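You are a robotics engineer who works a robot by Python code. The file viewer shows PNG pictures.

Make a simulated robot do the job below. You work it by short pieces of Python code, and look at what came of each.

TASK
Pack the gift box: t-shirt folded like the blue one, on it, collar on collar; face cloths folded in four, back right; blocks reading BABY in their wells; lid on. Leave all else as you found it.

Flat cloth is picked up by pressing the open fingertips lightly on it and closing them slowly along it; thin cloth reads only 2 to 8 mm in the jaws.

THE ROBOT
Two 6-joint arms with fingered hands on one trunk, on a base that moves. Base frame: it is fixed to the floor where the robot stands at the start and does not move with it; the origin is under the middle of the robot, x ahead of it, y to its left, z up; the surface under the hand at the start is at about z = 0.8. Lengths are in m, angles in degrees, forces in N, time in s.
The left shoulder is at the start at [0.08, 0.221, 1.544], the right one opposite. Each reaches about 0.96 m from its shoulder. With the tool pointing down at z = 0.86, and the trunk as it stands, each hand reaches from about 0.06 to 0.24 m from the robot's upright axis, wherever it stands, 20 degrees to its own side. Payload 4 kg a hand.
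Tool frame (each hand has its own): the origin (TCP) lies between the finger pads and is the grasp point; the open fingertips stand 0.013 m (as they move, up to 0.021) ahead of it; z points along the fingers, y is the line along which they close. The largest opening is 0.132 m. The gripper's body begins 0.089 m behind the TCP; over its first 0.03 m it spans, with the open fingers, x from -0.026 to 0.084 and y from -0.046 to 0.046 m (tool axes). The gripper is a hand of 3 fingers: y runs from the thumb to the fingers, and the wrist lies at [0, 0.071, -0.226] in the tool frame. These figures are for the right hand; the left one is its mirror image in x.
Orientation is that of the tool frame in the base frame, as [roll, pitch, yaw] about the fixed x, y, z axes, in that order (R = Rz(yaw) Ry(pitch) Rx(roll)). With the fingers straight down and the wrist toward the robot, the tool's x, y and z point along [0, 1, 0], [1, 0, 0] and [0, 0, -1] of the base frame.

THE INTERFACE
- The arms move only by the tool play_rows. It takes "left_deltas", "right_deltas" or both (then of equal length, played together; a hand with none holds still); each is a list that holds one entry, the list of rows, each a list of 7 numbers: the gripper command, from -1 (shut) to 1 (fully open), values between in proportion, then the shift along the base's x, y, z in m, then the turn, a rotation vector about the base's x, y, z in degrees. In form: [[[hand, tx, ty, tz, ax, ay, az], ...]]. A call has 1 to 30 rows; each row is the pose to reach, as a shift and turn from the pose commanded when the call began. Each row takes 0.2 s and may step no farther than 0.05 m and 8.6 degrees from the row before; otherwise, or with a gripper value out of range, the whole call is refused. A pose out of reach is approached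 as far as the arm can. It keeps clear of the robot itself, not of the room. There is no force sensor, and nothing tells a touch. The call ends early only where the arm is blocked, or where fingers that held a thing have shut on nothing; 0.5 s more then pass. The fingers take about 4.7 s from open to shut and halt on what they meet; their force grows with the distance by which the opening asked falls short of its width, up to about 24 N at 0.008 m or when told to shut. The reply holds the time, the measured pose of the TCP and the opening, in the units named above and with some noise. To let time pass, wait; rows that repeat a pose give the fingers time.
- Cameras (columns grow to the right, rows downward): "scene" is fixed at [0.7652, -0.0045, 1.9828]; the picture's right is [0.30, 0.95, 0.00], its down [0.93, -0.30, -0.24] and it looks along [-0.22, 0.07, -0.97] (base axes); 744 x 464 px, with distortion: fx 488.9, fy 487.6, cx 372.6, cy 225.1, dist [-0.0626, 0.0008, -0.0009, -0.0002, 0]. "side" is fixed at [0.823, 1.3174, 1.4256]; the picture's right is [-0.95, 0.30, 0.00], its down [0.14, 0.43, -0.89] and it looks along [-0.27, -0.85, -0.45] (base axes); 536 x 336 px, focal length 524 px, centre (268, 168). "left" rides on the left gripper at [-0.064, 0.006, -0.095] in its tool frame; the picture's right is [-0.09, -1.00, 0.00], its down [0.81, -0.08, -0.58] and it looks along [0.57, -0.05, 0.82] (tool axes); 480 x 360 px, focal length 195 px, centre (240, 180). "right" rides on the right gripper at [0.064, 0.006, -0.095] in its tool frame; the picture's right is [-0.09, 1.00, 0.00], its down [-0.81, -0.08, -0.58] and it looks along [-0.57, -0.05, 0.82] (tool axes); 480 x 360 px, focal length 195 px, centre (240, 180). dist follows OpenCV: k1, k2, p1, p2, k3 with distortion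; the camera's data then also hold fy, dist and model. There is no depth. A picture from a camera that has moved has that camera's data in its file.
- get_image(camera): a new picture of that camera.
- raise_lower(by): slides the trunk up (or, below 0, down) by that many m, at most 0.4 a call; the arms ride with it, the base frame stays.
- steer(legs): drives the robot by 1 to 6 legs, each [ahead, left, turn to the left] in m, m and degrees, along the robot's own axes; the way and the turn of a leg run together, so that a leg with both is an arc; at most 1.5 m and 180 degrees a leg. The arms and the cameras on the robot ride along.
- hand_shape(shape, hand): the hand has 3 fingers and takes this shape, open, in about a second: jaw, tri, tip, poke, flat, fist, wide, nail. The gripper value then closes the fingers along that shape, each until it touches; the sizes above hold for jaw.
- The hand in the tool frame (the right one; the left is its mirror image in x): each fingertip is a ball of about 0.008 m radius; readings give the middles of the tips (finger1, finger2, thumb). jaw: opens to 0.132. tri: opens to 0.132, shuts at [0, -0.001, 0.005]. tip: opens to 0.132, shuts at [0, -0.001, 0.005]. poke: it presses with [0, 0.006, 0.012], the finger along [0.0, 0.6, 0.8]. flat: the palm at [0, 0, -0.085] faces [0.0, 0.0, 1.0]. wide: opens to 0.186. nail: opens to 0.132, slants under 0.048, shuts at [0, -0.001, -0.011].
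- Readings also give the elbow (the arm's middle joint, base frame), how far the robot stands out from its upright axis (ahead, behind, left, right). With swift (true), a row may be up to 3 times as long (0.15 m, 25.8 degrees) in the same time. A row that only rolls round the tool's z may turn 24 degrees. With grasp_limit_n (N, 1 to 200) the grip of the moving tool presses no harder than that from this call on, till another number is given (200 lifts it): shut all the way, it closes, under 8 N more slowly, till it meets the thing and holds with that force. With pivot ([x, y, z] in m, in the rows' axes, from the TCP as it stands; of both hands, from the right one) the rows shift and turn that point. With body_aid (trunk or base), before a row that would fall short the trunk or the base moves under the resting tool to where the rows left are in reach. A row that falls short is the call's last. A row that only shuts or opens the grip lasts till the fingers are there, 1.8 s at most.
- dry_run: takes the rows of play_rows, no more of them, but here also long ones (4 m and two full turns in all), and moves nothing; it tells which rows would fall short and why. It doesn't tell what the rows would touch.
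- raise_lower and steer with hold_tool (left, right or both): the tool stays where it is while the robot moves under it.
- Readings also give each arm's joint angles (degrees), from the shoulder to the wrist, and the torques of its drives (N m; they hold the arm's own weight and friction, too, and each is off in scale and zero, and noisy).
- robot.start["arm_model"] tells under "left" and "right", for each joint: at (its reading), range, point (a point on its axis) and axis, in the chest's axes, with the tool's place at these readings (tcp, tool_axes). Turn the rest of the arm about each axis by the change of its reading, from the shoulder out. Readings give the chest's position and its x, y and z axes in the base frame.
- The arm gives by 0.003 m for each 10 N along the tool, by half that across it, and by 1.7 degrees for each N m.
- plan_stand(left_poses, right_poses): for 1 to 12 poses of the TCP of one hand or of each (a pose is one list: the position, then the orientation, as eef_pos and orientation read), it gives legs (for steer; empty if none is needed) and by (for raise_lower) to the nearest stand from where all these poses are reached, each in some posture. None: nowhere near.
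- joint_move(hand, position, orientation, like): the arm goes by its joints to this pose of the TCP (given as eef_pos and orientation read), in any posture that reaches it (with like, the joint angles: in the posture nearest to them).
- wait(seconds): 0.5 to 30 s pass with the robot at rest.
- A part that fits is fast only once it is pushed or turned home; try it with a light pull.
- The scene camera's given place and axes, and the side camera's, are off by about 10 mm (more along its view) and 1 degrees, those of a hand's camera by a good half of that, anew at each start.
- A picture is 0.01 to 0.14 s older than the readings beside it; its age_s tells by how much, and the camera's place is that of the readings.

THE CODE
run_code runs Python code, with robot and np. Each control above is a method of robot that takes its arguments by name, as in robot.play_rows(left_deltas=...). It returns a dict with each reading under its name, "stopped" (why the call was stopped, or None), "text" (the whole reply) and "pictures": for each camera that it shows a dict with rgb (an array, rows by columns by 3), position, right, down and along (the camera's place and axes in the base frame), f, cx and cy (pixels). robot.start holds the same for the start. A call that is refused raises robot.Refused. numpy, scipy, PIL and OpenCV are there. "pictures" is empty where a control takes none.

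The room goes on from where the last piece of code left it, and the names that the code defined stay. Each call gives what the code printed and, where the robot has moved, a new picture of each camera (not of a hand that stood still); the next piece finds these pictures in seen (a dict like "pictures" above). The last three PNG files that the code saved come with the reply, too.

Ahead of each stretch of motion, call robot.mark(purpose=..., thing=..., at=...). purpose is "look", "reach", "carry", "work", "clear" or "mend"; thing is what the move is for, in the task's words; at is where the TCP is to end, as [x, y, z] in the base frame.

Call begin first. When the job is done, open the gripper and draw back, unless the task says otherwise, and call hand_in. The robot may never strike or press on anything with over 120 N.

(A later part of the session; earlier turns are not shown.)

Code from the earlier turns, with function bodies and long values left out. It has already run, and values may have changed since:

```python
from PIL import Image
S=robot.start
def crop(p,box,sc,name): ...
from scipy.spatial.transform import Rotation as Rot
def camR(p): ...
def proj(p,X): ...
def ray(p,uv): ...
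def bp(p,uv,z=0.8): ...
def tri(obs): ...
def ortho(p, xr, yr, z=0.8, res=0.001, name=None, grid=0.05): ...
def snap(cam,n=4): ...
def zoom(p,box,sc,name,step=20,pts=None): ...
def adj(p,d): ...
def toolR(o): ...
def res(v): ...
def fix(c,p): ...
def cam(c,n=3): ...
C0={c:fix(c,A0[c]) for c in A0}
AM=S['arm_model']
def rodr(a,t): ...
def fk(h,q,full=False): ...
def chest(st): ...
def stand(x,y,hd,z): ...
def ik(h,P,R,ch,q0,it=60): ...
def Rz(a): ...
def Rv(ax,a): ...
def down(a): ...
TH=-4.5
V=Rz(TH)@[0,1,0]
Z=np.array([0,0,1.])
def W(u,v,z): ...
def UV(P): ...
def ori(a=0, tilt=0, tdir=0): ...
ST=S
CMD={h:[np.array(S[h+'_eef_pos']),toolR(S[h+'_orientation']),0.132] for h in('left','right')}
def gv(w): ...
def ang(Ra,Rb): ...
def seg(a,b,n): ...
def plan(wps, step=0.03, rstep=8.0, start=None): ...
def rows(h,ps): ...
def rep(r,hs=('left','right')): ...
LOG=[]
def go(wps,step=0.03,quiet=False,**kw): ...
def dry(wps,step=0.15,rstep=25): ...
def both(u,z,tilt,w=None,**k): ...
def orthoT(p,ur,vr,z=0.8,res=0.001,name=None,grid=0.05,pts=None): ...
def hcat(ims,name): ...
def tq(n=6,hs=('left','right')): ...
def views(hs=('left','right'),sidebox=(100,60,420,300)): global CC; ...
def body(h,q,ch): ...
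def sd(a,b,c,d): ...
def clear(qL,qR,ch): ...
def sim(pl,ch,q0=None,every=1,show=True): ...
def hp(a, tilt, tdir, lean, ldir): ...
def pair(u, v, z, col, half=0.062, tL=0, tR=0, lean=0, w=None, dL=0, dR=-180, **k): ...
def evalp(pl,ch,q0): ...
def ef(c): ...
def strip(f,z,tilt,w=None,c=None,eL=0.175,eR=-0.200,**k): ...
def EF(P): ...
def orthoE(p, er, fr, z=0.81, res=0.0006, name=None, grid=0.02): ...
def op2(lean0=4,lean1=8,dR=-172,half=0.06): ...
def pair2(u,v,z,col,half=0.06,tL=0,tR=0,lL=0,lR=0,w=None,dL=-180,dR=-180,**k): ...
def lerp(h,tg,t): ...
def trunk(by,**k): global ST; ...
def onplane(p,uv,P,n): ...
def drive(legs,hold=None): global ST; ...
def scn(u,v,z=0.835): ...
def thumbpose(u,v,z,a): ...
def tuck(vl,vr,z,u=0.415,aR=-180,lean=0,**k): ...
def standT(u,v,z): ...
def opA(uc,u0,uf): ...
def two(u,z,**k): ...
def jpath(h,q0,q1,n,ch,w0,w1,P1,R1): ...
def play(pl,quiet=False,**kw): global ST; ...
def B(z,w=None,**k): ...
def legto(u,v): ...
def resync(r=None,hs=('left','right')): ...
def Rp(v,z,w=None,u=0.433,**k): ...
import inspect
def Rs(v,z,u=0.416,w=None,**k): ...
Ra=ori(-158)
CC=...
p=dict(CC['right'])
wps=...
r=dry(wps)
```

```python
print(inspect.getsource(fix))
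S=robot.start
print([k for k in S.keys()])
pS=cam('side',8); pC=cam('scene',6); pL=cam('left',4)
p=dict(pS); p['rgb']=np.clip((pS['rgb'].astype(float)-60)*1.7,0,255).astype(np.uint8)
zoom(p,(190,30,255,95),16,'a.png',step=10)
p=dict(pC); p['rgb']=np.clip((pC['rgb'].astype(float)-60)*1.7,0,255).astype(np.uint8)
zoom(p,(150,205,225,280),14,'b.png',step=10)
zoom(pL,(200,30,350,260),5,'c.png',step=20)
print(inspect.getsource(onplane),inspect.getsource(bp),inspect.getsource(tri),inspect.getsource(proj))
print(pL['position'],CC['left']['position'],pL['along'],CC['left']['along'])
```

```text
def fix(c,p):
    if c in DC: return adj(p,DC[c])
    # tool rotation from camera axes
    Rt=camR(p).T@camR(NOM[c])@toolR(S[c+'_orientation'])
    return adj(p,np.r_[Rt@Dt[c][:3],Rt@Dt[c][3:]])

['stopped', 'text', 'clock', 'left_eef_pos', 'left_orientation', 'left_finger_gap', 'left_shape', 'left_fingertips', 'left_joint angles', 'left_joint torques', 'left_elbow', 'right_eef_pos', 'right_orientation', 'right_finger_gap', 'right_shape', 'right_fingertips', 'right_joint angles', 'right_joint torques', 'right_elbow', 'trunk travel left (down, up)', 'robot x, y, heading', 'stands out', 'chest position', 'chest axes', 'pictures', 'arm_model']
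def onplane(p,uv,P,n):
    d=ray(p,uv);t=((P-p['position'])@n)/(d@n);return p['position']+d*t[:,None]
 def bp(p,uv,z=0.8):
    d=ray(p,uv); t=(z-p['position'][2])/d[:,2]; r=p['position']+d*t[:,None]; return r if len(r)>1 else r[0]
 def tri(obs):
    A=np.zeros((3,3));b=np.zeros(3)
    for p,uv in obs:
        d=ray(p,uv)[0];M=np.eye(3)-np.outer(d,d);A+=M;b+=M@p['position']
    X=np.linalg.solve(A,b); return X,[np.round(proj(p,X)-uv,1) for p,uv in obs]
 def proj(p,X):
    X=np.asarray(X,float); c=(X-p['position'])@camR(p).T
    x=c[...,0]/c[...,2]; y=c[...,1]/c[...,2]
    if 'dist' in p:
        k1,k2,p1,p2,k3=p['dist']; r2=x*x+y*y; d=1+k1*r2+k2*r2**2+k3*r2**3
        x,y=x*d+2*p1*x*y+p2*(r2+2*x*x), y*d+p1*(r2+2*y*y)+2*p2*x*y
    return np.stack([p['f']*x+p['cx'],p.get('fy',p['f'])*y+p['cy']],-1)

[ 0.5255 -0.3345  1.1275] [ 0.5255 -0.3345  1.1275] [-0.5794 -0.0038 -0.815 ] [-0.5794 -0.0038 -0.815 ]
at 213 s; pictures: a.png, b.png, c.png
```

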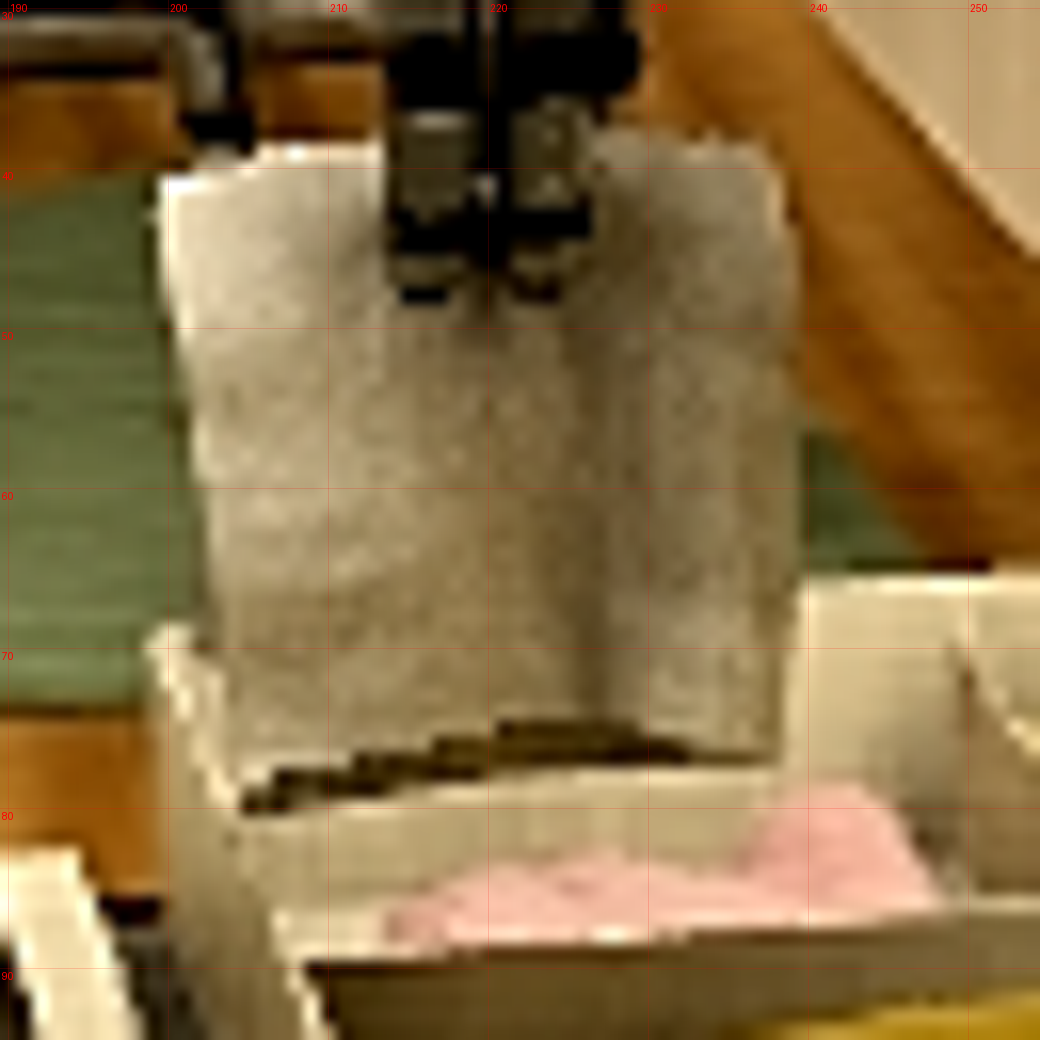

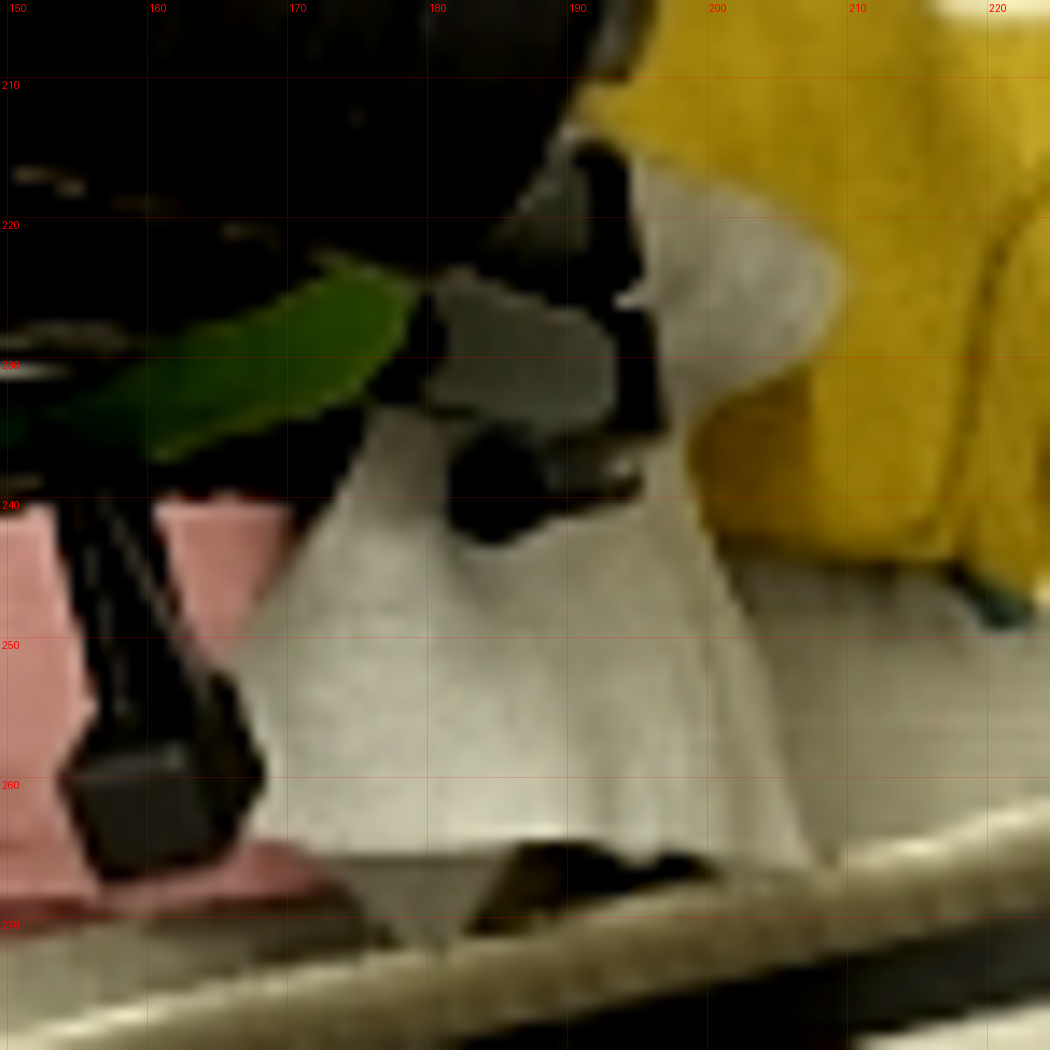

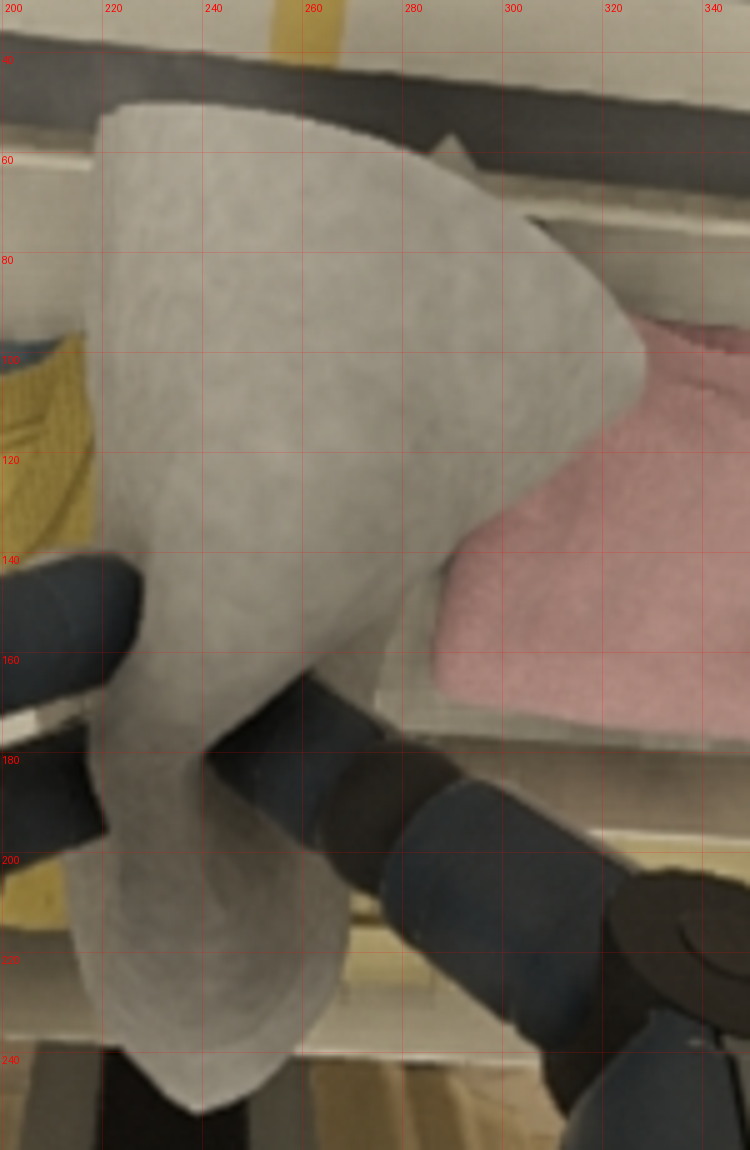

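```python
X,e=tri([(pL,(290,56)),(pC,(180.5,272.5))]);print('inner -v corner',UV(X),e,proj(pS,X))
for uv in [(203.5,77.5),(204,80.5)]:
    X,e=tri([(pS,uv),(pC,(208.5,266.5))]);print('+v corner',UV(X),e)
X,e=tri([(pL,(329,101)),(pC,(164,257))]);print('bulge',UV(X),e,proj(pS,X))
for uv,v in [((238,77.5),-0.29),((222,74.5),-0.30),((222,78),-0.31),((238,40),-0.296),((199.5,41),-0.296),((219.7,45),-0.285)]:
    print(uv,UV(onplane(pS,uv,W(0.48,v,0.9),V)[0]))
print(proj(pS,np.array(ST['left_eef_pos'])),proj(pC,np.array(ST['left_eef_pos'])))
```

```text
inner -v corner [ 0.5442 -0.3354  0.933 ] [array([ 1.1, -0.8]), array([ 0.3, -0.3])] [201.7599  69.9114]
+v corner [ 0.5449 -0.2761  0.9249] [array([ 0.4, -0.1]), array([0.1, 0.6])]
+v corner [ 0.543  -0.2794  0.9139] [array([ 0.6, -0.1]), array([0.1, 0.9])]
bulge [ 0.5491 -0.2955  1.1186] [array([-12.8, -20.4]), array([-0.5, -0.2])] [197.8944  15.0559]
(238, 77.5) [ 0.4308 -0.29    0.9116]
(222, 74.5) [ 0.4822 -0.3     0.9229]
(222, 78) [ 0.4814 -0.31    0.9079]
(238, 40) [ 0.4256 -0.296   1.0339]
(199.5, 41) [ 0.5493 -0.296   1.0382]
(219.7, 45) [ 0.4871 -0.285   1.0242]
[219.54    41.9995] [176.7176 233.563 ]
at 213 s; pictures: none, as the robot has not moved
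```

```python
print(ST['stands out'],ST['trunk travel left (down, up)'])
print(AM['left'])
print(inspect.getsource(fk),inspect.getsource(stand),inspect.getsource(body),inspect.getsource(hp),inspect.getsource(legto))
for nm,pose in [('A-42',list(W(0.762,-0.022,0.825))+list(Rot.from_matrix(ori(-42.5)).as_euler('xyz',degrees=True))),('A137',list(W(0.762,-0.022,0.825))+list(Rot.from_matrix(ori(137.5)).as_euler('xyz',degrees=True))),('knob',list(W(0.713,-0.32,0.84))+list(Rot.from_matrix(ori(180)).as_euler('xyz',degrees=True)))]:
    for h in('left','right'):
        try:
            r=robot.plan_stand(**{h+'_poses':[[float(x) for x in pose]]});print(nm,h,r['text'])
        except Exception as e: print(nm,h,e)
```

```text
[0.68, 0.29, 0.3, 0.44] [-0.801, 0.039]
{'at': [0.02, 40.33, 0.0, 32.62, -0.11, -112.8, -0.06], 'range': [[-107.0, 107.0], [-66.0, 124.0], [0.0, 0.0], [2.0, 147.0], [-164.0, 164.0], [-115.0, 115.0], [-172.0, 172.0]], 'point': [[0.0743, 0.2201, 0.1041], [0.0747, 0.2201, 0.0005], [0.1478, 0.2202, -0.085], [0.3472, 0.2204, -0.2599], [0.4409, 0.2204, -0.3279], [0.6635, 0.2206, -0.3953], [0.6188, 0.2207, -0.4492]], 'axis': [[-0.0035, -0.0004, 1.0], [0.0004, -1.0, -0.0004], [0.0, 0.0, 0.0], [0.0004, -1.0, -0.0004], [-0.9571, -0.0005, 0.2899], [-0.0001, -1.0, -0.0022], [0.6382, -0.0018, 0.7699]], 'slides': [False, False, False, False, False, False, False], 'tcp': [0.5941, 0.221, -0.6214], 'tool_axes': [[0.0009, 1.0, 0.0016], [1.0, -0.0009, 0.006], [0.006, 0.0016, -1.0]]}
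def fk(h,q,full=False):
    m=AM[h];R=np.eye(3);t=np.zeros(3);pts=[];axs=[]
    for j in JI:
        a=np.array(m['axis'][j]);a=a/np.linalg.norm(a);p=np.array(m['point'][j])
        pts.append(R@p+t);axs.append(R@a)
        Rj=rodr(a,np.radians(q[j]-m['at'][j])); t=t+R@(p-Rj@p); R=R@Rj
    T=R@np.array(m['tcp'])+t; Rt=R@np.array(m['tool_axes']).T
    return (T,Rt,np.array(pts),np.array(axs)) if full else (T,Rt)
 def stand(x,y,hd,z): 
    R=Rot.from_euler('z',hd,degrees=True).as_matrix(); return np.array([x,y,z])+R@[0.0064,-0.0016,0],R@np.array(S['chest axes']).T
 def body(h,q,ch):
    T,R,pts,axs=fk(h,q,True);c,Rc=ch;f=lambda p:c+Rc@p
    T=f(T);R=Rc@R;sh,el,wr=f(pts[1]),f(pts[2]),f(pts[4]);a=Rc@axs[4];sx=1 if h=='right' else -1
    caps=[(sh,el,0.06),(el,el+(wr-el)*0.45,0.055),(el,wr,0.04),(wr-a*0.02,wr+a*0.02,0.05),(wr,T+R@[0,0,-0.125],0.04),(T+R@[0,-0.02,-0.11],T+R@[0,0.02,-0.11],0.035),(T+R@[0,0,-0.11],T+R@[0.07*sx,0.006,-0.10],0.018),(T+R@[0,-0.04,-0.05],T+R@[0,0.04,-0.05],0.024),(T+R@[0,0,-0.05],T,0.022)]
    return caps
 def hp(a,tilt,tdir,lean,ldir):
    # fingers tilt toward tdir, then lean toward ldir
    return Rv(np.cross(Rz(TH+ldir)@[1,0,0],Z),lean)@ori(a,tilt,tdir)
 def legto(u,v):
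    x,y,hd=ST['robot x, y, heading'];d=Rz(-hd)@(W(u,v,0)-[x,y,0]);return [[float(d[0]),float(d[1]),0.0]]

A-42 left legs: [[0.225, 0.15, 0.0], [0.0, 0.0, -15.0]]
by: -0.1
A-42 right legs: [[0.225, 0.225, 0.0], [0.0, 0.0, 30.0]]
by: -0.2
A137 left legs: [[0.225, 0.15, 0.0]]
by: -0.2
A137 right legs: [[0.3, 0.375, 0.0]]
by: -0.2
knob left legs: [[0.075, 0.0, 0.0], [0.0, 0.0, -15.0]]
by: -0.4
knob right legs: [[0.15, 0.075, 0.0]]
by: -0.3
at 213 s; pictures: scene, side
```

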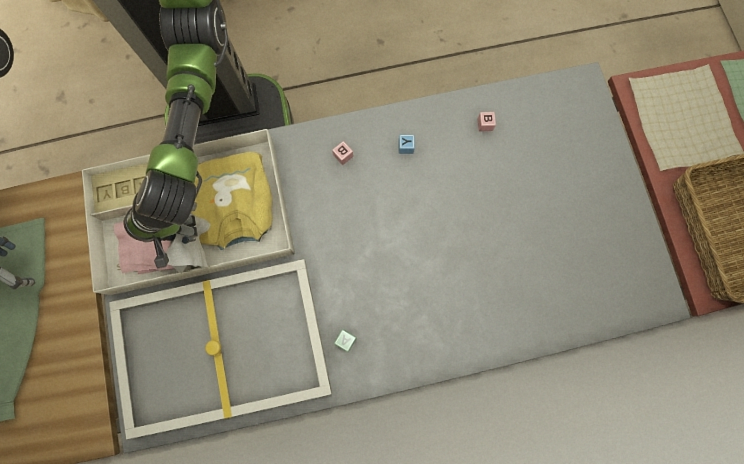

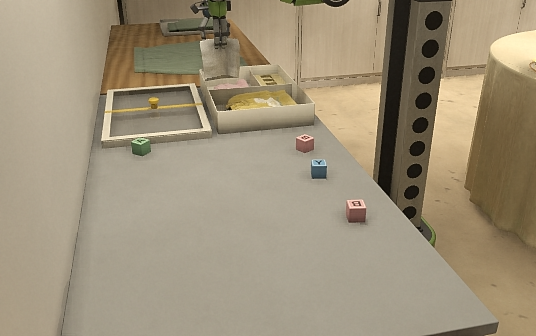

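```python
print(S['robot x, y, heading'],S['stands out'],S['chest position'])
last=None
for r in LOG:
    b=r['robot x, y, heading'];c=r['chest position']
    k=(tuple(np.round(UV(np.array([b[0],b[1],0]))[:2],3)),b[2],round(c[2],2))
    if k!=last: print(r['clock'],k,r['stands out'])
    last=k
hcat([Image.fromarray(C0[h]['rgb']).resize((800,600),Image.BICUBIC) for h in ('left','right')],'a.png')
Image.fromarray(C0['side']['rgb']).resize((1072,672),Image.BICUBIC).save('b.png')
Image.fromarray(C0['scene']['rgb']).resize((1488,928),Image.BICUBIC).save('c.png')
```

```text
[-0.0011, 0.0023, 0.1] [0.73, 0.29, 0.29, 0.31] [0.0053, 0.0007, 1.5438]
4.6 ((np.float64(-0.001), np.float64(0.002)), 0.1, 1.54) [0.62, 0.29, 0.45, 0.32]
41.1 ((np.float64(-0.001), np.float64(0.002)), 0.1, 1.42) [0.72, 0.29, 0.31, 0.32]
70.6 ((np.float64(-0.126), np.float64(-0.011)), -0.0, 1.42) [0.6, 0.29, 0.32, 0.42]
109.7 ((np.float64(-0.092), np.float64(0.754)), -5.5, 1.42) [0.51, 0.29, 0.32, 0.3]
112.9 ((np.float64(-0.092), np.float64(0.754)), -5.5, 1.33) [0.51, 0.29, 0.32, 0.3]
158.0 ((np.float64(-0.092), np.float64(0.754)), -5.5, 1.38) [0.77, 0.29, 0.31, 0.3]
181.1 ((np.float64(-0.092), np.float64(0.754)), -5.5, 1.55) [0.68, 0.29, 0.3, 0.31]
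193.8 ((np.float64(-0.099), np.float64(-0.335)), -6.4, 1.55) [0.68, 0.29, 0.3, 0.3]
at 213 s; pictures: a.png, b.png, c.png
```

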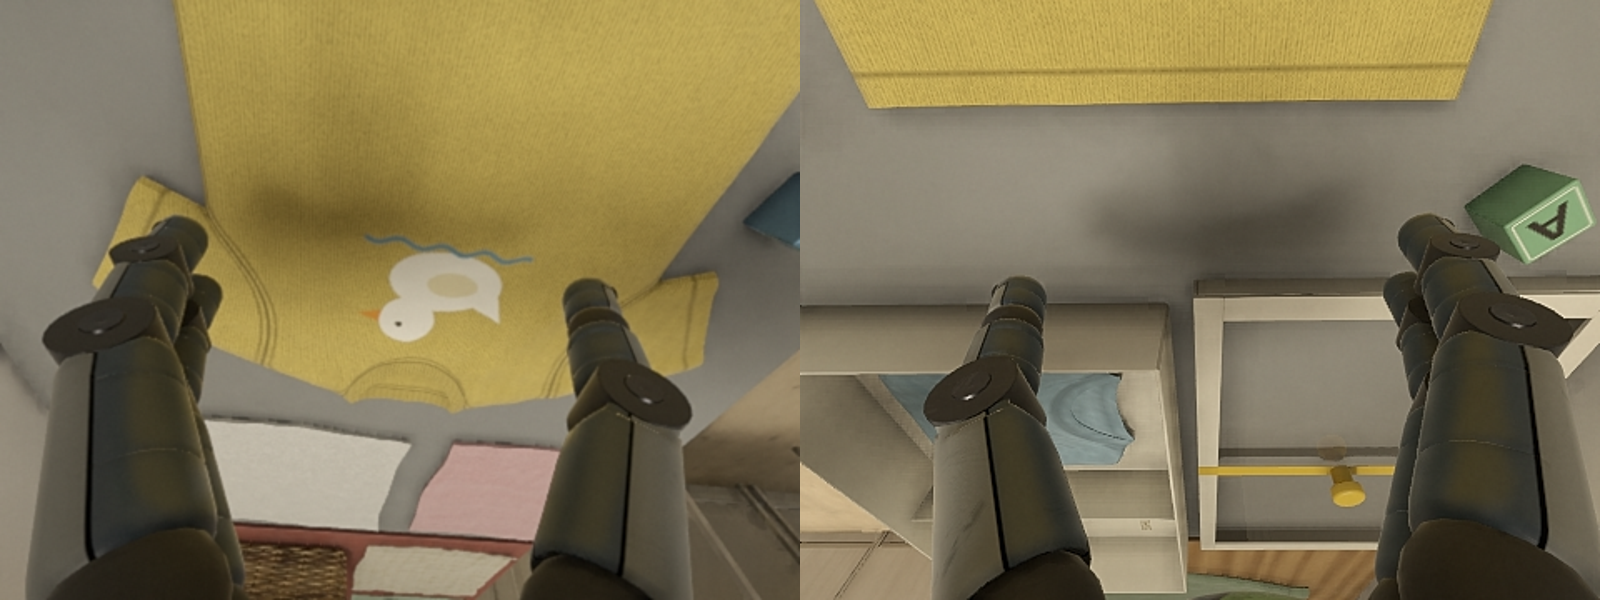

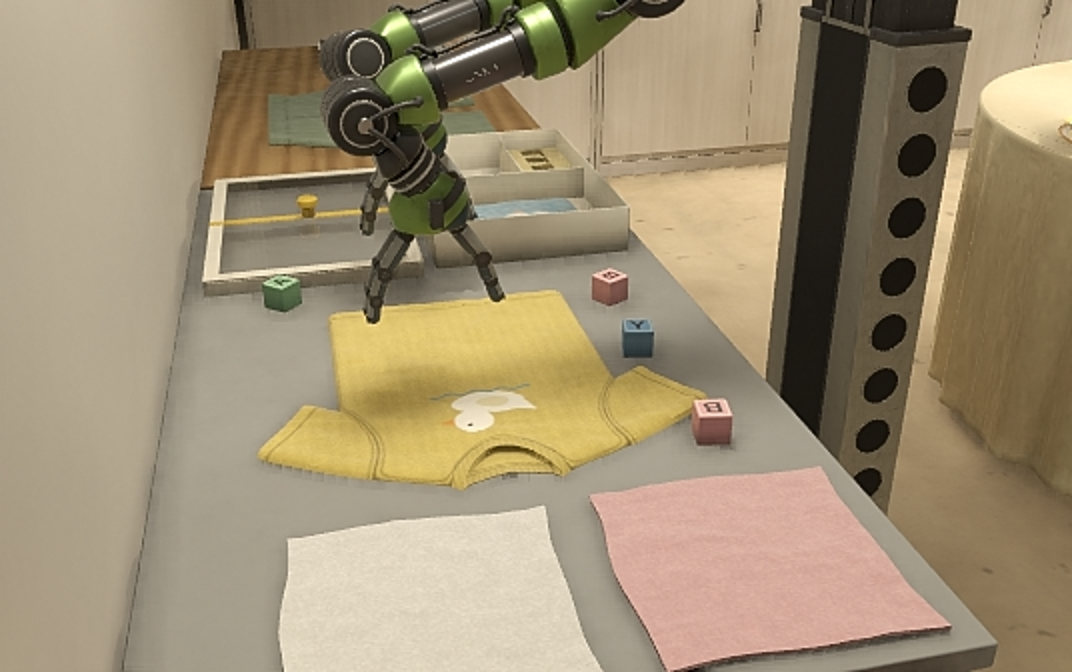

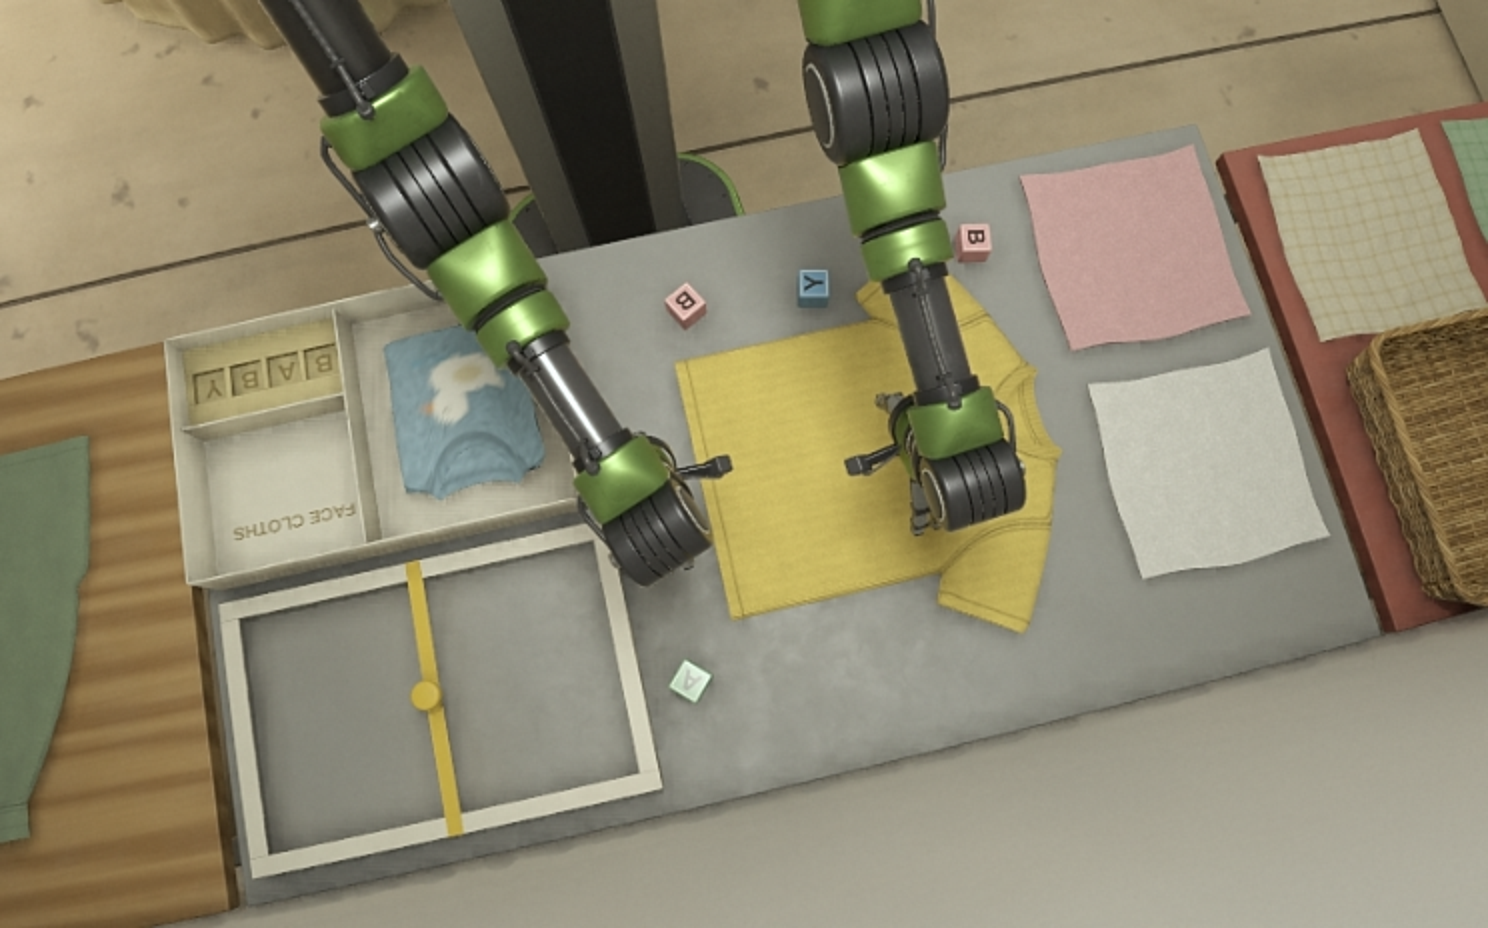

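```python
import time
L1=np.hypot(0.3472-0.0747,0.2604);L2=np.hypot(0.6635-0.3472,0.3953-0.2599)
AX6=np.array([0,0.6382,-0.7699])  # last axis in tool frame (y,z)
def quick(h,Pu,Rt,ub,vb,hd,zc):
    # Pu table coords, Rt tool rotation in table frame; returns (margin dict)
    Rb=Rz(hd);sh=np.array([ub,vb,zc])+Rb@np.array([0.081,0.2201 if h=='left' else -0.2201,0])
    wr=Pu+Rt@np.array([0,0.0705,-0.226]);d=wr-sh;r=np.hypot(d[0],d[1]);D=np.linalg.norm(d)
    if D>L1+L2-1e-4: return None
    head=np.degrees(np.arctan2(d[1],d[0]));sl=np.arctan2(-d[2],r)
    o2=np.arccos((D*D+L2*L2-L1*L1)/(2*D*L2));o1=np.arccos((D*D+L1*L1-L2*L2)/(2*D*L1))
    e=np.array([d[0]/r,d[1]/r,0]);f=e*np.cos(sl-o2)-Z*np.sin(sl-o2);el=sh+L1*(e*np.cos(sl+o1)-Z*np.sin(sl+o1))
    a6=-(Rt@AX6);pitch=np.degrees(np.arccos(f@a6))
    ft=Rt.T@f;a=-AX6;yy=np.array([0,-a[2],a[1]])*-1
    roll=np.degrees(np.arctan2(ft[0],ft@yy))
    return dict(D=D,pitch=pitch,roll=roll,head=head-hd,el=el,elr=np.hypot(el[0]-ub,el[1]-vb),sh=90-np.degrees(sl+o1))
TR=Rz(-TH)
for h in('left','right'):
    print(quick(h,UV(CMD[h][0]),TR@CMD[h][1],-0.099,-0.334,-1.9,1.5486),ST[h+'_joint angles'],UV(np.array(ST[h+'_elbow'])))
```

```text
{'D': np.float64(0.5878429510627672), 'pitch': np.float64(88.74981666891188), 'roll': np.float64(-104.06189785823771), 'head': np.float64(-10.55157272365585), 'el': array([ 0.1548, -0.1533,  1.212 ]), 'elr': np.float64(0.31156748503810466), 'sh': np.float64(26.727848595049323)} [-10.8, 21.1, 0.0, 82.9, 38.7, -93.4, 108.2] [ 0.1514 -0.1526  1.213 ]
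{'D': np.float64(0.5757896238518305), 'pitch': np.float64(66.92923722654628), 'roll': np.float64(120.8882547294811), 'head': np.float64(-20.24282883619398), 'el': array([ 0.0703, -0.5956,  1.1861]), 'elr': np.float64(0.3115538996140128), 'sh': np.float64(15.892664179971561)} [20.4, 10.3, 0.0, 86.2, 32.3, -72.3, 124.6] [ 0.0669 -0.5956  1.186 ]
at 213 s; pictures: none, as the robot has not moved
```

```python
def quick(h,Pu,Rt,ub,vb,hd,zc):
    Rb=Rz(hd);sh=np.array([ub,vb,zc])+Rb@np.array([0.081,0.2201 if h=='left' else -0.2201,0])
    wr=Pu+Rt@np.array([0,0.0705,-0.226]);d=wr-sh;r=np.hypot(d[0],d[1]);D=np.linalg.norm(d)
    if D>L1+L2-1e-4 or D<0.25: return None
    head=np.degrees(np.arctan2(d[1],d[0]));sl=np.arctan2(-d[2],r)
    o2=np.arccos((D*D+L2*L2-L1*L1)/(2*D*L2));o1=np.arccos((D*D+L1*L1-L2*L2)/(2*D*L1))
    e=np.array([d[0]/r,d[1]/r,0]);s=sl-o2-np.radians(6.3);f=e*np.cos(s)-Z*np.sin(s);el=sh+L1*(e*np.cos(sl+o1)-Z*np.sin(sl+o1))
    pitch=np.degrees(np.arccos(f@-(Rt@AX6)))
    ft=Rt.T@f;yy=np.array([0,0.7699,0.6382])
    roll=-np.degrees(np.arctan2(ft[0],ft@yy))
    return dict(D=D,pitch=pitch,roll=roll,head=head-hd,elr=np.hypot(el[0]-ub,el[1]-vb),elz=el[2],elu=el[0])
for h in('left','right'):
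    print(quick(h,UV(CMD[h][0]),TR@CMD[h][1],-0.099,-0.334,-1.9,1.5486),ST[h+'_joint angles'])
def okq(m): return m is not None and m['D']<0.708 and m['pitch']<111 and abs(m['roll'])<166 and abs(m['head'])<100 and m['elr']>0.235
BL={'B1':(0.295,0.068,29.5),'Y':(0.317,0.235,-103.5),'B2':(0.30,0.45,77.5),'A':(0.762,-0.022,-42.5)}
WV={'Ba':-0.39,'A':-0.438,'Bb':-0.486,'Y':-0.534}
ZS=np.round(np.arange(1.2,1.585,0.02),2)
OT={}
def oT(a):
    if a not in OT: OT[a]=TR@ori(a)
    return OT[a]
def zr(h,u,v,a,st,zs=(0.832,0.87)):
    out=[];ro=None
    for zc in ZS:
        ms=[quick(h,np.array([u,v,z]),oT(a),*st,zc) for z in zs]
        if all(okq(m) for m in ms): out.append(zc);ro=ms[0]['roll']
    return (min(out),max(out),ro) if out else None
def table(st):
    res=[]
    for b,(u,v,a) in BL.items():
        for h in('left','right'):
            for off in ((0,180) if b!='A' else (0,180,90,-90)):
                p=zr(h,u,v,a+off,st)
                if not p: continue
                for wn in ({'B1':['Ba','Bb'],'B2':['Ba','Bb'],'A':['A'],'Y':['Y']}[b]):
                    q=zr(h,0.282,WV[wn],off,st,(0.845,0.92))
                    if q: res.append((b,wn,h[0],off,(p[0],p[1]),(q[0],q[1]),int(p[2]),int(q[2])))
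    return res
for st in [(0,-0.15,0),(0,-0.05,0),(0,0.05,0),(-0.1,-0.1,0)]:
    print(st)
    for x in table(st): print('  ',x[:4],[float(t) for t in x[4]],[float(t) for t in x[5]],x[6:])
```

```text
{'D': np.float64(0.5878429510627672), 'pitch': np.float64(93.68947758855981), 'roll': np.float64(107.97442528028664), 'head': np.float64(-10.55157272365585), 'elr': np.float64(0.31156748503810466), 'elz': np.float64(1.2119578788877632), 'elu': np.float64(0.15478402410401307)} [-10.8, 21.1, 0.0, 82.9, 38.7, -93.4, 108.2]
{'D': np.float64(0.5757896238518305), 'pitch': np.float64(72.24013203275656), 'roll': np.float64(-124.50640247861469), 'head': np.float64(-20.24282883619398), 'elr': np.float64(0.3115538996140128), 'elz': np.float64(1.1860927036994546), 'elu': np.float64(0.07025852018797023)} [20.4, 10.3, 0.0, 86.2, 32.3, -72.3, 124.6]
(0, -0.15, 0)
(0, -0.05, 0)
(0, 0.05, 0)
   ('B1', 'Bb', 'r', 180) [1.26, 1.58] [1.32, 1.58] (140, -96)
(-0.1, -0.1, 0)
at 213 s; pictures: none, as the robot has not moved
```

```python
def okq(m): return m is not None and m['D']<0.712 and m['pitch']<113 and abs(m['roll'])<168 and abs(m['head'])<103 and m['elr']>0.22
def f3(p): return '-' if not p else '%.2f-%.2f(%d)'%p
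def table2(st):
    print('STAND',st)
    for b,(u,v,a) in BL.items():
        print('  pick',b,' | '.join('%s%d %s'%(h[0],off,f3(zr(h,u,v,a+off,st,(0.832,0.86)))) for h in('left','right') for off in ((0,180) if b!='A' else (0,180,90,-90))))
    for wn,v in WV.items():
        print('  put ',wn,' | '.join('%s%d %s'%(h[0],off,f3(zr(h,0.282,v,off,st,(0.845,0.92)))) for h in('left','right') for off in ((0,180) if wn!='A' else (0,180,90,-90))))
for st in [(0,-0.15,0),(0,0,0),(-0.1,-0.3,0),(-0.1,-0.15,0),(-0.1,0,0),(-0.2,-0.15,0)]: table2(st)
```

```text
STAND (0, -0.15, 0)
  pick B1 l0 - | l180 1.30-1.58(-112) | r0 - | r180 -
  pick Y l0 - | l180 1.56-1.58(32) | r0 - | r180 -
  pick B2 l0 - | l180 1.20-1.58(-144) | r0 - | r180 -
  pick A l0 - | l180 1.20-1.38(128) | l90 - | l-90 1.20-1.34(-109) | r0 - | r180 - | r90 - | r-90 -
  put  Ba l0 - | l180 - | r0 - | r180 -
  put  A l0 - | l180 - | l90 - | l-90 - | r0 - | r180 - | r90 1.38-1.58(76) | r-90 -
  put  Bb l0 - | l180 - | r0 - | r180 -
  put  Y l0 - | l180 - | r0 - | r180 -
STAND (0, 0, 0)
  pick B1 l0 1.50-1.58(49) | l180 1.28-1.58(-84) | r0 - | r180 1.26-1.58(132)
  pick Y l0 1.32-1.58(-76) | l180 - | r0 - | r180 -
  pick B2 l0 1.58-1.58(25) | l180 1.20-1.22(-152) | r0 - | r180 -
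  pick A l0 - | l180 1.20-1.32(146) | l90 - | l-90 - | r0 - | r180 1.20-1.28(109) | r90 - | r-90 1.20-1.34(-135)
  put  Ba l0 - | l180 - | r0 - | r180 -
  put  A l0 - | l180 - | l90 - | l-90 - | r0 - | r180 - | r90 - | r-90 -
  put  Bb l0 - | l180 - | r0 - | r180 1.30-1.30(-129)
  put  Y l0 - | l180 - | r0 1.58-1.58(46) | r180 1.30-1.58(-96)
STAND (-0.1, -0.3, 0)
  pick B1 l0 - | l180 - | r0 - | r180 -
  pick Y l0 1.20-1.58(-119) | l180 1.52-1.54(26) | r0 - | r180 -
  pick B2 l0 - | l180 1.20-1.50(-143) | r0 - | r180 -
  pick A l0 - | l180 - | l90 - | l-90 - | r0 - | r180 - | r90 - | r-90 -
  put  Ba l0 1.58-1.58(35) | l180 - | r0 - | r180 1.26-1.58(134)
  put  A l0 1.56-1.56(38) | l180 - | l90 - | l-90 - | r0 - | r180 1.28-1.58(147) | r90 1.52-1.58(59) | r-90 1.38-1.58(-81)
  put  Bb l0 1.52-1.52(43) | l180 - | r0 - | r180 -
  put  Y l0 - | l180 - | r0 - | r180 -
STAND (-0.1, -0.15, 0)
  pick B1 l0 1.58-1.58(24) | l180 1.20-1.58(-122) | r0 - | r180 -
  pick Y l0 1.22-1.58(-101) | l180 1.54-1.58(39) | r0 1.20-1.38(-155) | r180 -
  pick B2 l0 - | l180 1.20-1.58(-125) | r0 - | r180 -
  pick A l0 - | l180 - | l90 - | l-90 - | r0 - | r180 - | r90 - | r-90 -
  put  Ba l0 - | l180 - | r0 - | r180 -
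  put  A l0 - | l180 - | l90 - | l-90 - | r0 - | r180 - | r90 1.40-1.58(79) | r-90 1.52-1.58(-60)
  put  Bb l0 - | l180 - | r0 - | r180 1.24-1.24(-160)
  put  Y l0 - | l180 - | r0 - | r180 1.26-1.28(-151)
STAND (-0.1, 0, 0)
  pick B1 l0 1.52-1.58(43) | l180 1.24-1.58(-96) | r0 1.56-1.56(-10) | r180 1.34-1.56(154)
  pick Y l0 1.32-1.58(-80) | l180 1.46-1.58(57) | r0 1.20-1.20(-159) | r180 -
  pick B2 l0 1.54-1.58(32) | l180 1.20-1.58(-110) | r0 - | r180 1.20-1.28(-161)
  pick A l0 - | l180 - | l90 - | l-90 - | r0 - | r180 - | r90 - | r-90 -
  put  Ba l0 - | l180 - | r0 - | r180 1.26-1.28(-151)
  put  A l0 - | l180 1.20-1.20(-109) | l90 1.20-1.32(145) | l-90 - | r0 - | r180 1.26-1.36(-139) | r90 1.30-1.58(99) | r-90 1.58-1.58(-43)
  put  Bb l0 - | l180 - | r0 - | r180 1.26-1.58(-112)
  put  Y l0 - | l180 - | r0 1.58-1.58(35) | r180 1.24-1.58(-107)
STAND (-0.2, -0.15, 0)
  pick B1 l0 1.56-1.58(22) | l180 1.20-1.58(-124) | r0 - | r180 1.20-1.52(144)
  pick Y l0 1.20-1.58(-94) | l180 1.48-1.54(44) | r0 1.20-1.26(-149) | r180 -
  pick B2 l0 - | l180 1.20-1.54(-116) | r0 - | r180 -
  pick A l0 - | l180 - | l90 - | l-90 - | r0 - | r180 - | r90 - | r-90 -
  put  Ba l0 - | l180 1.20-1.26(-131) | r0 - | r180 -
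  put  A l0 - | l180 1.20-1.44(-107) | l90 1.20-1.46(119) | l-90 - | r0 - | r180 1.48-1.58(-160) | r90 1.38-1.58(77) | r-90 1.48-1.58(-63)
  put  Bb l0 - | l180 1.20-1.36(-110) | r0 - | r180 1.26-1.58(-148)
  put  Y l0 - | l180 1.20-1.24(-114) | r0 - | r180 1.22-1.58(-138)
at 213 s; pictures: none, as the robot has not moved
```

```python
def virt(Pu,Rt,ub,vb,hd,zc):
    # pose given in table frame for a virtual stand -> pose for the present stand
    x,y,h0=ST['robot x, y, heading'];z0=ST['chest position'][2]
    M=Rz(h0)@Rz(-hd)
    return M@(np.array(Pu)-[ub,vb,zc])+[x,y,z0],M@Rt
def vdry(h,poses,st,zc):
    wps=[{h:(*virt(P,R,*st,zc),None)} for P,R in poses]
    pl=plan(wps,0.15,25)
    r=robot.dry_run(**{h+'_deltas':[rows(h,pl[h])]})
    return r['text'].split('\n')[0][:330]
for st,zc,v,a in [((0,-0.15,0),1.45,-0.438,0),((0,-0.15,0),1.38,-0.534,0),((-0.1,-0.15,0),1.40,-0.438,0),((-0.1,-0.15,0),1.33,-0.534,0),((-0.1,-0.3,0),1.50,-0.534,0),((-0.1,-0.3,0),1.52,-0.438,0),((-0.1,-0.3,0),1.56,-0.39,0)]:
    P=np.array([0.282,v,0.92]);m=quick('left',P,oT(a),*st,zc)
    print(st,zc,v,None if m is None else {k:round(float(x),3) for k,x in m.items()})
    print('    ',vdry('left',[(P,oT(a)),(P-[0,0,0.075],oT(a))],st,zc))
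```

```text
(0, -0.15, 0) 1.45 -0.438 {'D': 0.651, 'pitch': 111.618, 'roll': 70.893, 'head': -61.882, 'elr': 0.191, 'elz': 1.153, 'elu': 0.19}
     left hand would fall short: row 4, 5 (row 4: the arm would meet the other arm; short by 0.099 m and 20.0 degrees; no clear posture reaches the last pose from here; it does with the base 0.0 m ahead and -0.1 to the left; it does with the tool turned by [-30.0, 3.0, 0.0] degrees about the base axes; with body_aid the robot looks f
(0, -0.15, 0) 1.38 -0.534 {'D': 0.702, 'pitch': 105.552, 'roll': 71.217, 'head': -65.799, 'elr': 0.224, 'elz': 1.181, 'elu': 0.212}
     left hand would fall short: row 3, 4, 5 (row 3: the arm would meet the other arm; short by 0.049 m and 9.0 degrees; the last pose is in reach with the trunk moved by -0.05 m; with body_aid the robot looks for a place from which the rows are in reach)
(-0.1, -0.15, 0) 1.4 -0.438 {'D': 0.679, 'pitch': 116.245, 'roll': 63.715, 'head': -53.827, 'elr': 0.25, 'elz': 1.154, 'elu': 0.149}
     left hand would fall short: row 4, 5 (row 4: the arm would meet the other arm; short by 0.071 m and 16.0 degrees; no clear posture reaches the last pose from here; it does with the base 0.45 m ahead and 0.0 to the left; with body_aid the robot looks for a place from which the rows are in reach)
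(-0.1, -0.15, 0) 1.33 -0.534 None
     left hand would fall short: row 3, 4, 5 (row 3: the arm would meet the other arm; short by 0.013 m and 2.0 degrees; the last pose is in reach with the trunk moved by -0.15 m; with body_aid the robot looks for a place from which the rows are in reach)
(-0.1, -0.3, 0) 1.5 -0.534 {'D': 0.685, 'pitch': 108.909, 'roll': 54.481, 'head': -50.713, 'elr': 0.241, 'elz': 1.218, 'elu': 0.139}
     left hand would fall short: row 5 (row 5: the arm is stretched; short by 0.013 m and 0.0 degrees; the last pose is in reach with the trunk moved by -0.05 m; with body_aid the robot looks for a place from which the rows are in reach)
(-0.1, -0.3, 0) 1.52 -0.438 {'D': 0.637, 'pitch': 117.06, 'roll': 51.196, 'head': -43.948, 'elr': 0.229, 'elz': 1.186, 'elu': 0.106}
     left hand would fall short: row 4 (row 4: joint 5 at its end (1 is at the shoulder); short by 0.036 m and 12.0 degrees; another posture of the arm reaches the last pose; with body_aid the robot looks for a place from which the rows are in reach)
(-0.1, -0.3, 0) 1.56 -0.39 {'D': 0.637, 'pitch': 115.01, 'roll': 44.793, 'head': -39.853, 'elr': 0.231, 'elz': 1.213, 'elu': 0.093}
     every row is in reach
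at 213 s; pictures: scene, side
```

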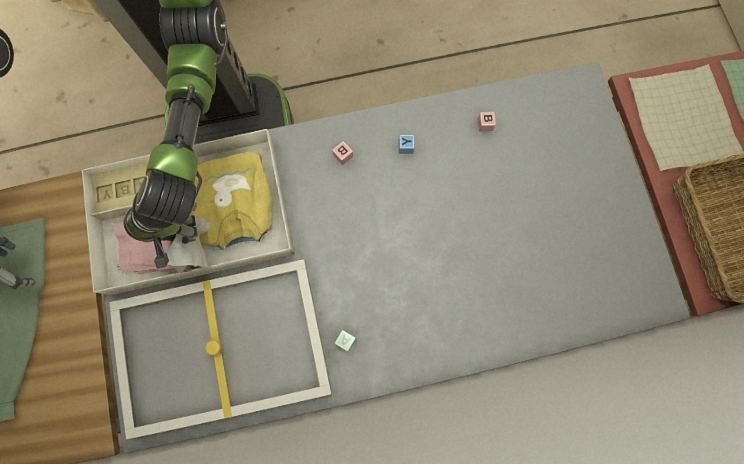

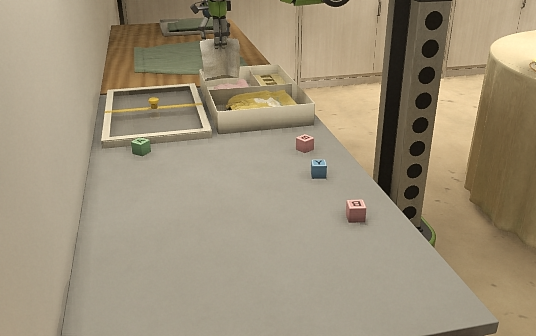

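```python
def vdry2(h,poses,st,zc,other=None):
    wps=([other] if other else [])+[{h:(*virt(P,R,*st,zc),None)} for P,R in poses]
    pl=plan(wps,0.2,25)
    r=robot.dry_run(**{k+'_deltas':[rows(k,pl[k])] for k in pl})
    return [l[:260] for l in r['text'].split('\n') if 'fingertips' not in l], len(pl[h])
away=dict(right=(W(0.33,-0.88,1.0),ori(-150),None))
lead=[(np.array([0.45,0.0,0.9]),TR@ori(a,25,0)) for a in (30,-40)]
for st,zc in [((-0.2,-0.32,0),1.39),((-0.2,-0.25,0),1.39),((-0.15,-0.32,0),1.39),((-0.2,-0.2,0),1.39)]:
    for v in(-0.39,-0.486):
        P=np.array([0.282,v,0.92]);ms=[quick('left',P-[0,0,dz],oT(180),*st,zc) for dz in(0,0.075)]
        print(st,zc,v,[None if m is None else {k:round(float(x),3) for k,x in m.items() if k in('D','elr','roll','head','pitch')} for m in ms])
        print('    ',vdry2('left',lead+[(np.array([0.35,-0.1,0.92]),oT(-110)),(P,oT(-179.9)),(P-[0,0,0.075],oT(-179.9))],st,zc,away))
```

```text
(-0.2, -0.32, 0) 1.39 -0.39 [{'D': 0.503, 'pitch': 84.442, 'roll': -143.362, 'head': -41.275, 'elr': 0.221}, {'D': 0.543, 'pitch': 73.593, 'roll': -138.096, 'head': -41.275, 'elr': 0.219}]
     (['left hand would fall short: row 4, 5, 6, 7, 8, 9, 10, 11, 12, 13, 14, 15 (row 4: joint 5 at its end (1 is at the shoulder); short by 0.009 m and 2.0 degrees; another posture of the arm reaches the last pose; with body_aid the robot looks for a place from which'], 15)
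(-0.2, -0.32, 0) 1.39 -0.486 [{'D': 0.564, 'pitch': 83.898, 'roll': -134.635, 'head': -49.437, 'elr': 0.214}, {'D': 0.6, 'pitch': 73.719, 'roll': -128.716, 'head': -49.437, 'elr': 0.211}]
     (['left hand would fall short: row 4, 5, 6, 7, 8, 9, 10, 11, 12, 13, 14, 15 (row 4: joint 5 at its end (1 is at the shoulder); short by 0.009 m and 2.0 degrees; another posture of the arm reaches the last pose; with body_aid the robot looks for a place from which'], 15)
(-0.2, -0.25, 0) 1.39 -0.39 [{'D': 0.546, 'pitch': 84.301, 'roll': -136.962, 'head': -47.454, 'elr': 0.215}, {'D': 0.584, 'pitch': 73.986, 'roll': -131.215, 'head': -47.454, 'elr': 0.212}]
     (['left hand would fall short: row 5, 6, 7, 8, 9, 10, 11, 12, 13, 14, 15 (row 5: joint 5 at its end (1 is at the shoulder); short by 0.053 m and 17.0 degrees; another posture of the arm reaches the last pose; with body_aid the robot looks for a place from which t'], 15)
(-0.2, -0.25, 0) 1.39 -0.486 [{'D': 0.614, 'pitch': 81.641, 'roll': -128.177, 'head': -54.072, 'elr': 0.216}, {'D': 0.647, 'pitch': 71.523, 'roll': -121.63, 'head': -54.072, 'elr': 0.214}]
     (['left hand would fall short: row 5, 6, 7, 8, 9, 10, 11, 12, 13, 14, 15 (row 5: joint 5 at its end (1 is at the shoulder); short by 0.053 m and 17.0 degrees; another posture of the arm reaches the last pose; with body_aid the robot looks for a place from which t'], 15)
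(-0.15, -0.32, 0) 1.39 -0.39 [{'D': 0.472, 'pitch': 87.72, 'roll': -140.295, 'head': -45.964, 'elr': 0.212}, {'D': 0.514, 'pitch': 76.819, 'roll': -134.528, 'head': -45.964, 'elr': 0.215}]
     (['left hand would fall short: row 4, 5, 6, 7, 8, 9, 10, 11, 12, 13, 14, 15 (row 4: joint 5 at its end (1 is at the shoulder); short by 0.03 m and 7.0 degrees; another posture of the arm reaches the last pose; with body_aid the robot looks for a place from which '], 15)
(-0.15, -0.32, 0) 1.39 -0.486 [{'D': 0.536, 'pitch': 87.967, 'roll': -132.113, 'head': -54.002, 'elr': 0.196}, {'D': 0.574, 'pitch': 77.896, 'roll': -125.911, 'head': -54.002, 'elr': 0.195}]
     (['left hand would fall short: row 4, 5, 6, 7, 8, 9, 10, 11, 12, 13, 14, 15 (row 4: joint 5 at its end (1 is at the shoulder); short by 0.03 m and 7.0 degrees; another posture of the arm reaches the last pose; with body_aid the robot looks for a place from which '], 15)
(-0.2, -0.2, 0) 1.39 -0.39 [{'D': 0.58, 'pitch': 83.331, 'roll': -132.471, 'head': -51.135, 'elr': 0.214}, {'D': 0.616, 'pitch': 73.235, 'roll': -126.377, 'head': -51.135, 'elr': 0.211}]
     (['left hand would fall short: row 5, 6, 7, 8, 9, 10, 11, 12, 13, 14, 15 (row 5: joint 5 at its end (1 is at the shoulder); short by 0.018 m and 7.0 degrees; another posture of the arm reaches the last pose; with body_aid the robot looks for a place from which th'], 15)
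(-0.2, -0.2, 0) 1.39 -0.486 [{'D': 0.652, 'pitch': 78.615, 'roll': -122.993, 'head': -56.854, 'elr': 0.224}, {'D': 0.683, 'pitch': 67.887, 'roll': -115.423, 'head': -56.854, 'elr': 0.225}]
     (['left hand would fall short: row 5, 6, 7, 8, 9, 10, 11, 12, 13, 14, 15 (row 5: joint 5 at its end (1 is at the shoulder); short by 0.018 m and 7.0 degrees; the last pose is in reach with the trunk moved by -0.05 m; with body_aid the robot looks for a place from'], 15)
at 213 s; pictures: scene, side
```

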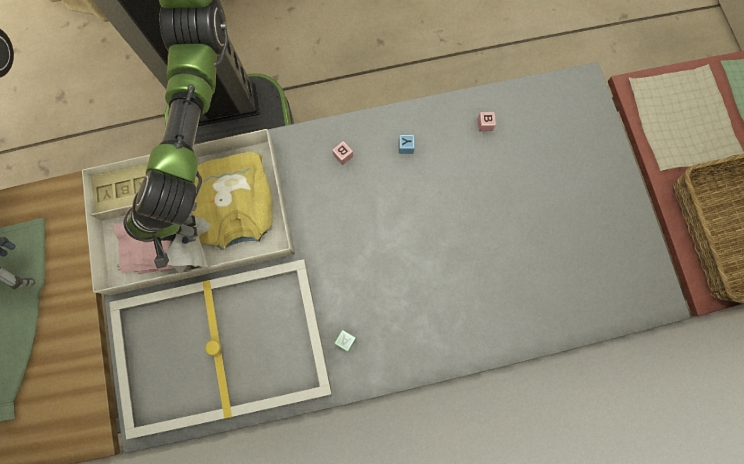

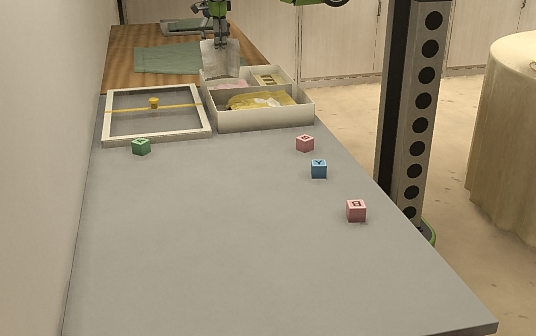

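```python
def Lp(v,z,w=None,u=0.428,**k): return dict(left=(W(u,v,z),ori(90),w),**k)
wps=[dict(left=(W(0.47,-0.33,1.04),ori(90),None),right=(W(0.42,-0.76,0.99),ori(-147),0.075),n=2),
     dict(left=(W(0.438,-0.47,1.047),ori(90),None),right=(W(0.36,-0.87,1.03),ori(-140),0.07),n=4),
     dict(left=(W(0.428,-0.585,1.047),ori(90),None),right=(W(0.32,-0.92,1.04),ori(-135),0.065),n=4),
     dict(left=(W(0.428,-0.613,1.047),ori(90),None),n=2)]
q=sim(plan(wps,0.04),chest(ST),every=3)
r=dry(wps)
if r['text'].count('every row is in reach')>=1 and 'fall short' not in r['text']:
    robot.mark(purpose='carry',thing='white face cloth',at=[float(x) for x in W(0.428,-0.42,0.843)])
    go(wps,step=0.04,quiet=True)
    trunk(-0.078)
    views(['left'],sidebox=(150,0,330,135))
```

```text
0  l [-12, 21, 83, 39, -93, 109] e0.000 dq1 r [23, 11, 87, 33, -75, 122] e0.000 dq3 (np.float64(0.297), 7, 5)
3  l [-19, 21, 84, 37, -89, 115] e0.000 dq4 r [34, 13, 89, 37, -87, 113] e0.000 dq4 (np.float64(0.315), 7, 5)
6  l [-30, 25, 79, 34, -82, 124] e0.000 dq4 r [45, 18, 87, 41, -100, 102] e0.000 dq4 (np.float64(0.29), 7, 7)
9  l [-38, 33, 66, 31, -74, 128] e0.000 dq5 r [50, 20, 85, 41, -105, 96] e0.000 dq2 (np.float64(0.245), 7, 7)
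12  l [-42, 40, 54, 30, -67, 128] e0.000 dq4 r [52, 21, 84, 42, -107, 93] e0.000 dq0 (np.float64(0.204), 7, 7)
worst 0.0002 clear (np.float64(0.204), 7, 7)
12 every row is in reach
left fingertips at the last pose, as now bent (base frame): [[0.391, -0.635, 1.043], [0.367, -0.634, 1.043], [0.377, -0.656, 1.046]]
right fingertips at the last pose, as now bent (base frame): [[0.218, -0.984, 1.035], [0.203, -0.965, 1.035], [0.284, -0.912, 1.036]]
left uvz [ 0.4278 -0.6142  0.9693] err mm [-0.2 -1.2  0.3] rot 0.2 gap 0.0151 q [-42.2, 39.4, 0.0, 55.5, 30.0, -67.4, 129.0]
   tips [[-0.0124, 0.0129, 0.0037], [0.0118, 0.0115, 0.0047], [-0.0005, -0.0105, 0.0005]] tipz [0.9656 0.9645 0.9688] tq [0.89, 21.82, -0.11, 8.84, 0.26, 0.27, 0.26]
right uvz [ 0.3199 -0.9209  0.9624] err mm [-0.1 -0.9  0.4] rot 0.0 gap 0.0644 q [52.4, 20.6, 0.0, 85.3, 41.8, -107.8, 93.3]
   tips [[0.0127, 0.04, 0.0049], [-0.0118, 0.0401, 0.0049], [-0.0001, -0.0408, 0.0046]] tipz [0.9575 0.9575 0.9578] tq [0.79, 22.14, 0.78, 11.23, 0.41, 0.3, 0.06]
t 218.9 chest [-0.1244, -0.3279, 1.471] base [-0.1253, -0.3257, -6.4]
at 219 s; pictures: scene, right, left, side, a.png, b.png
```

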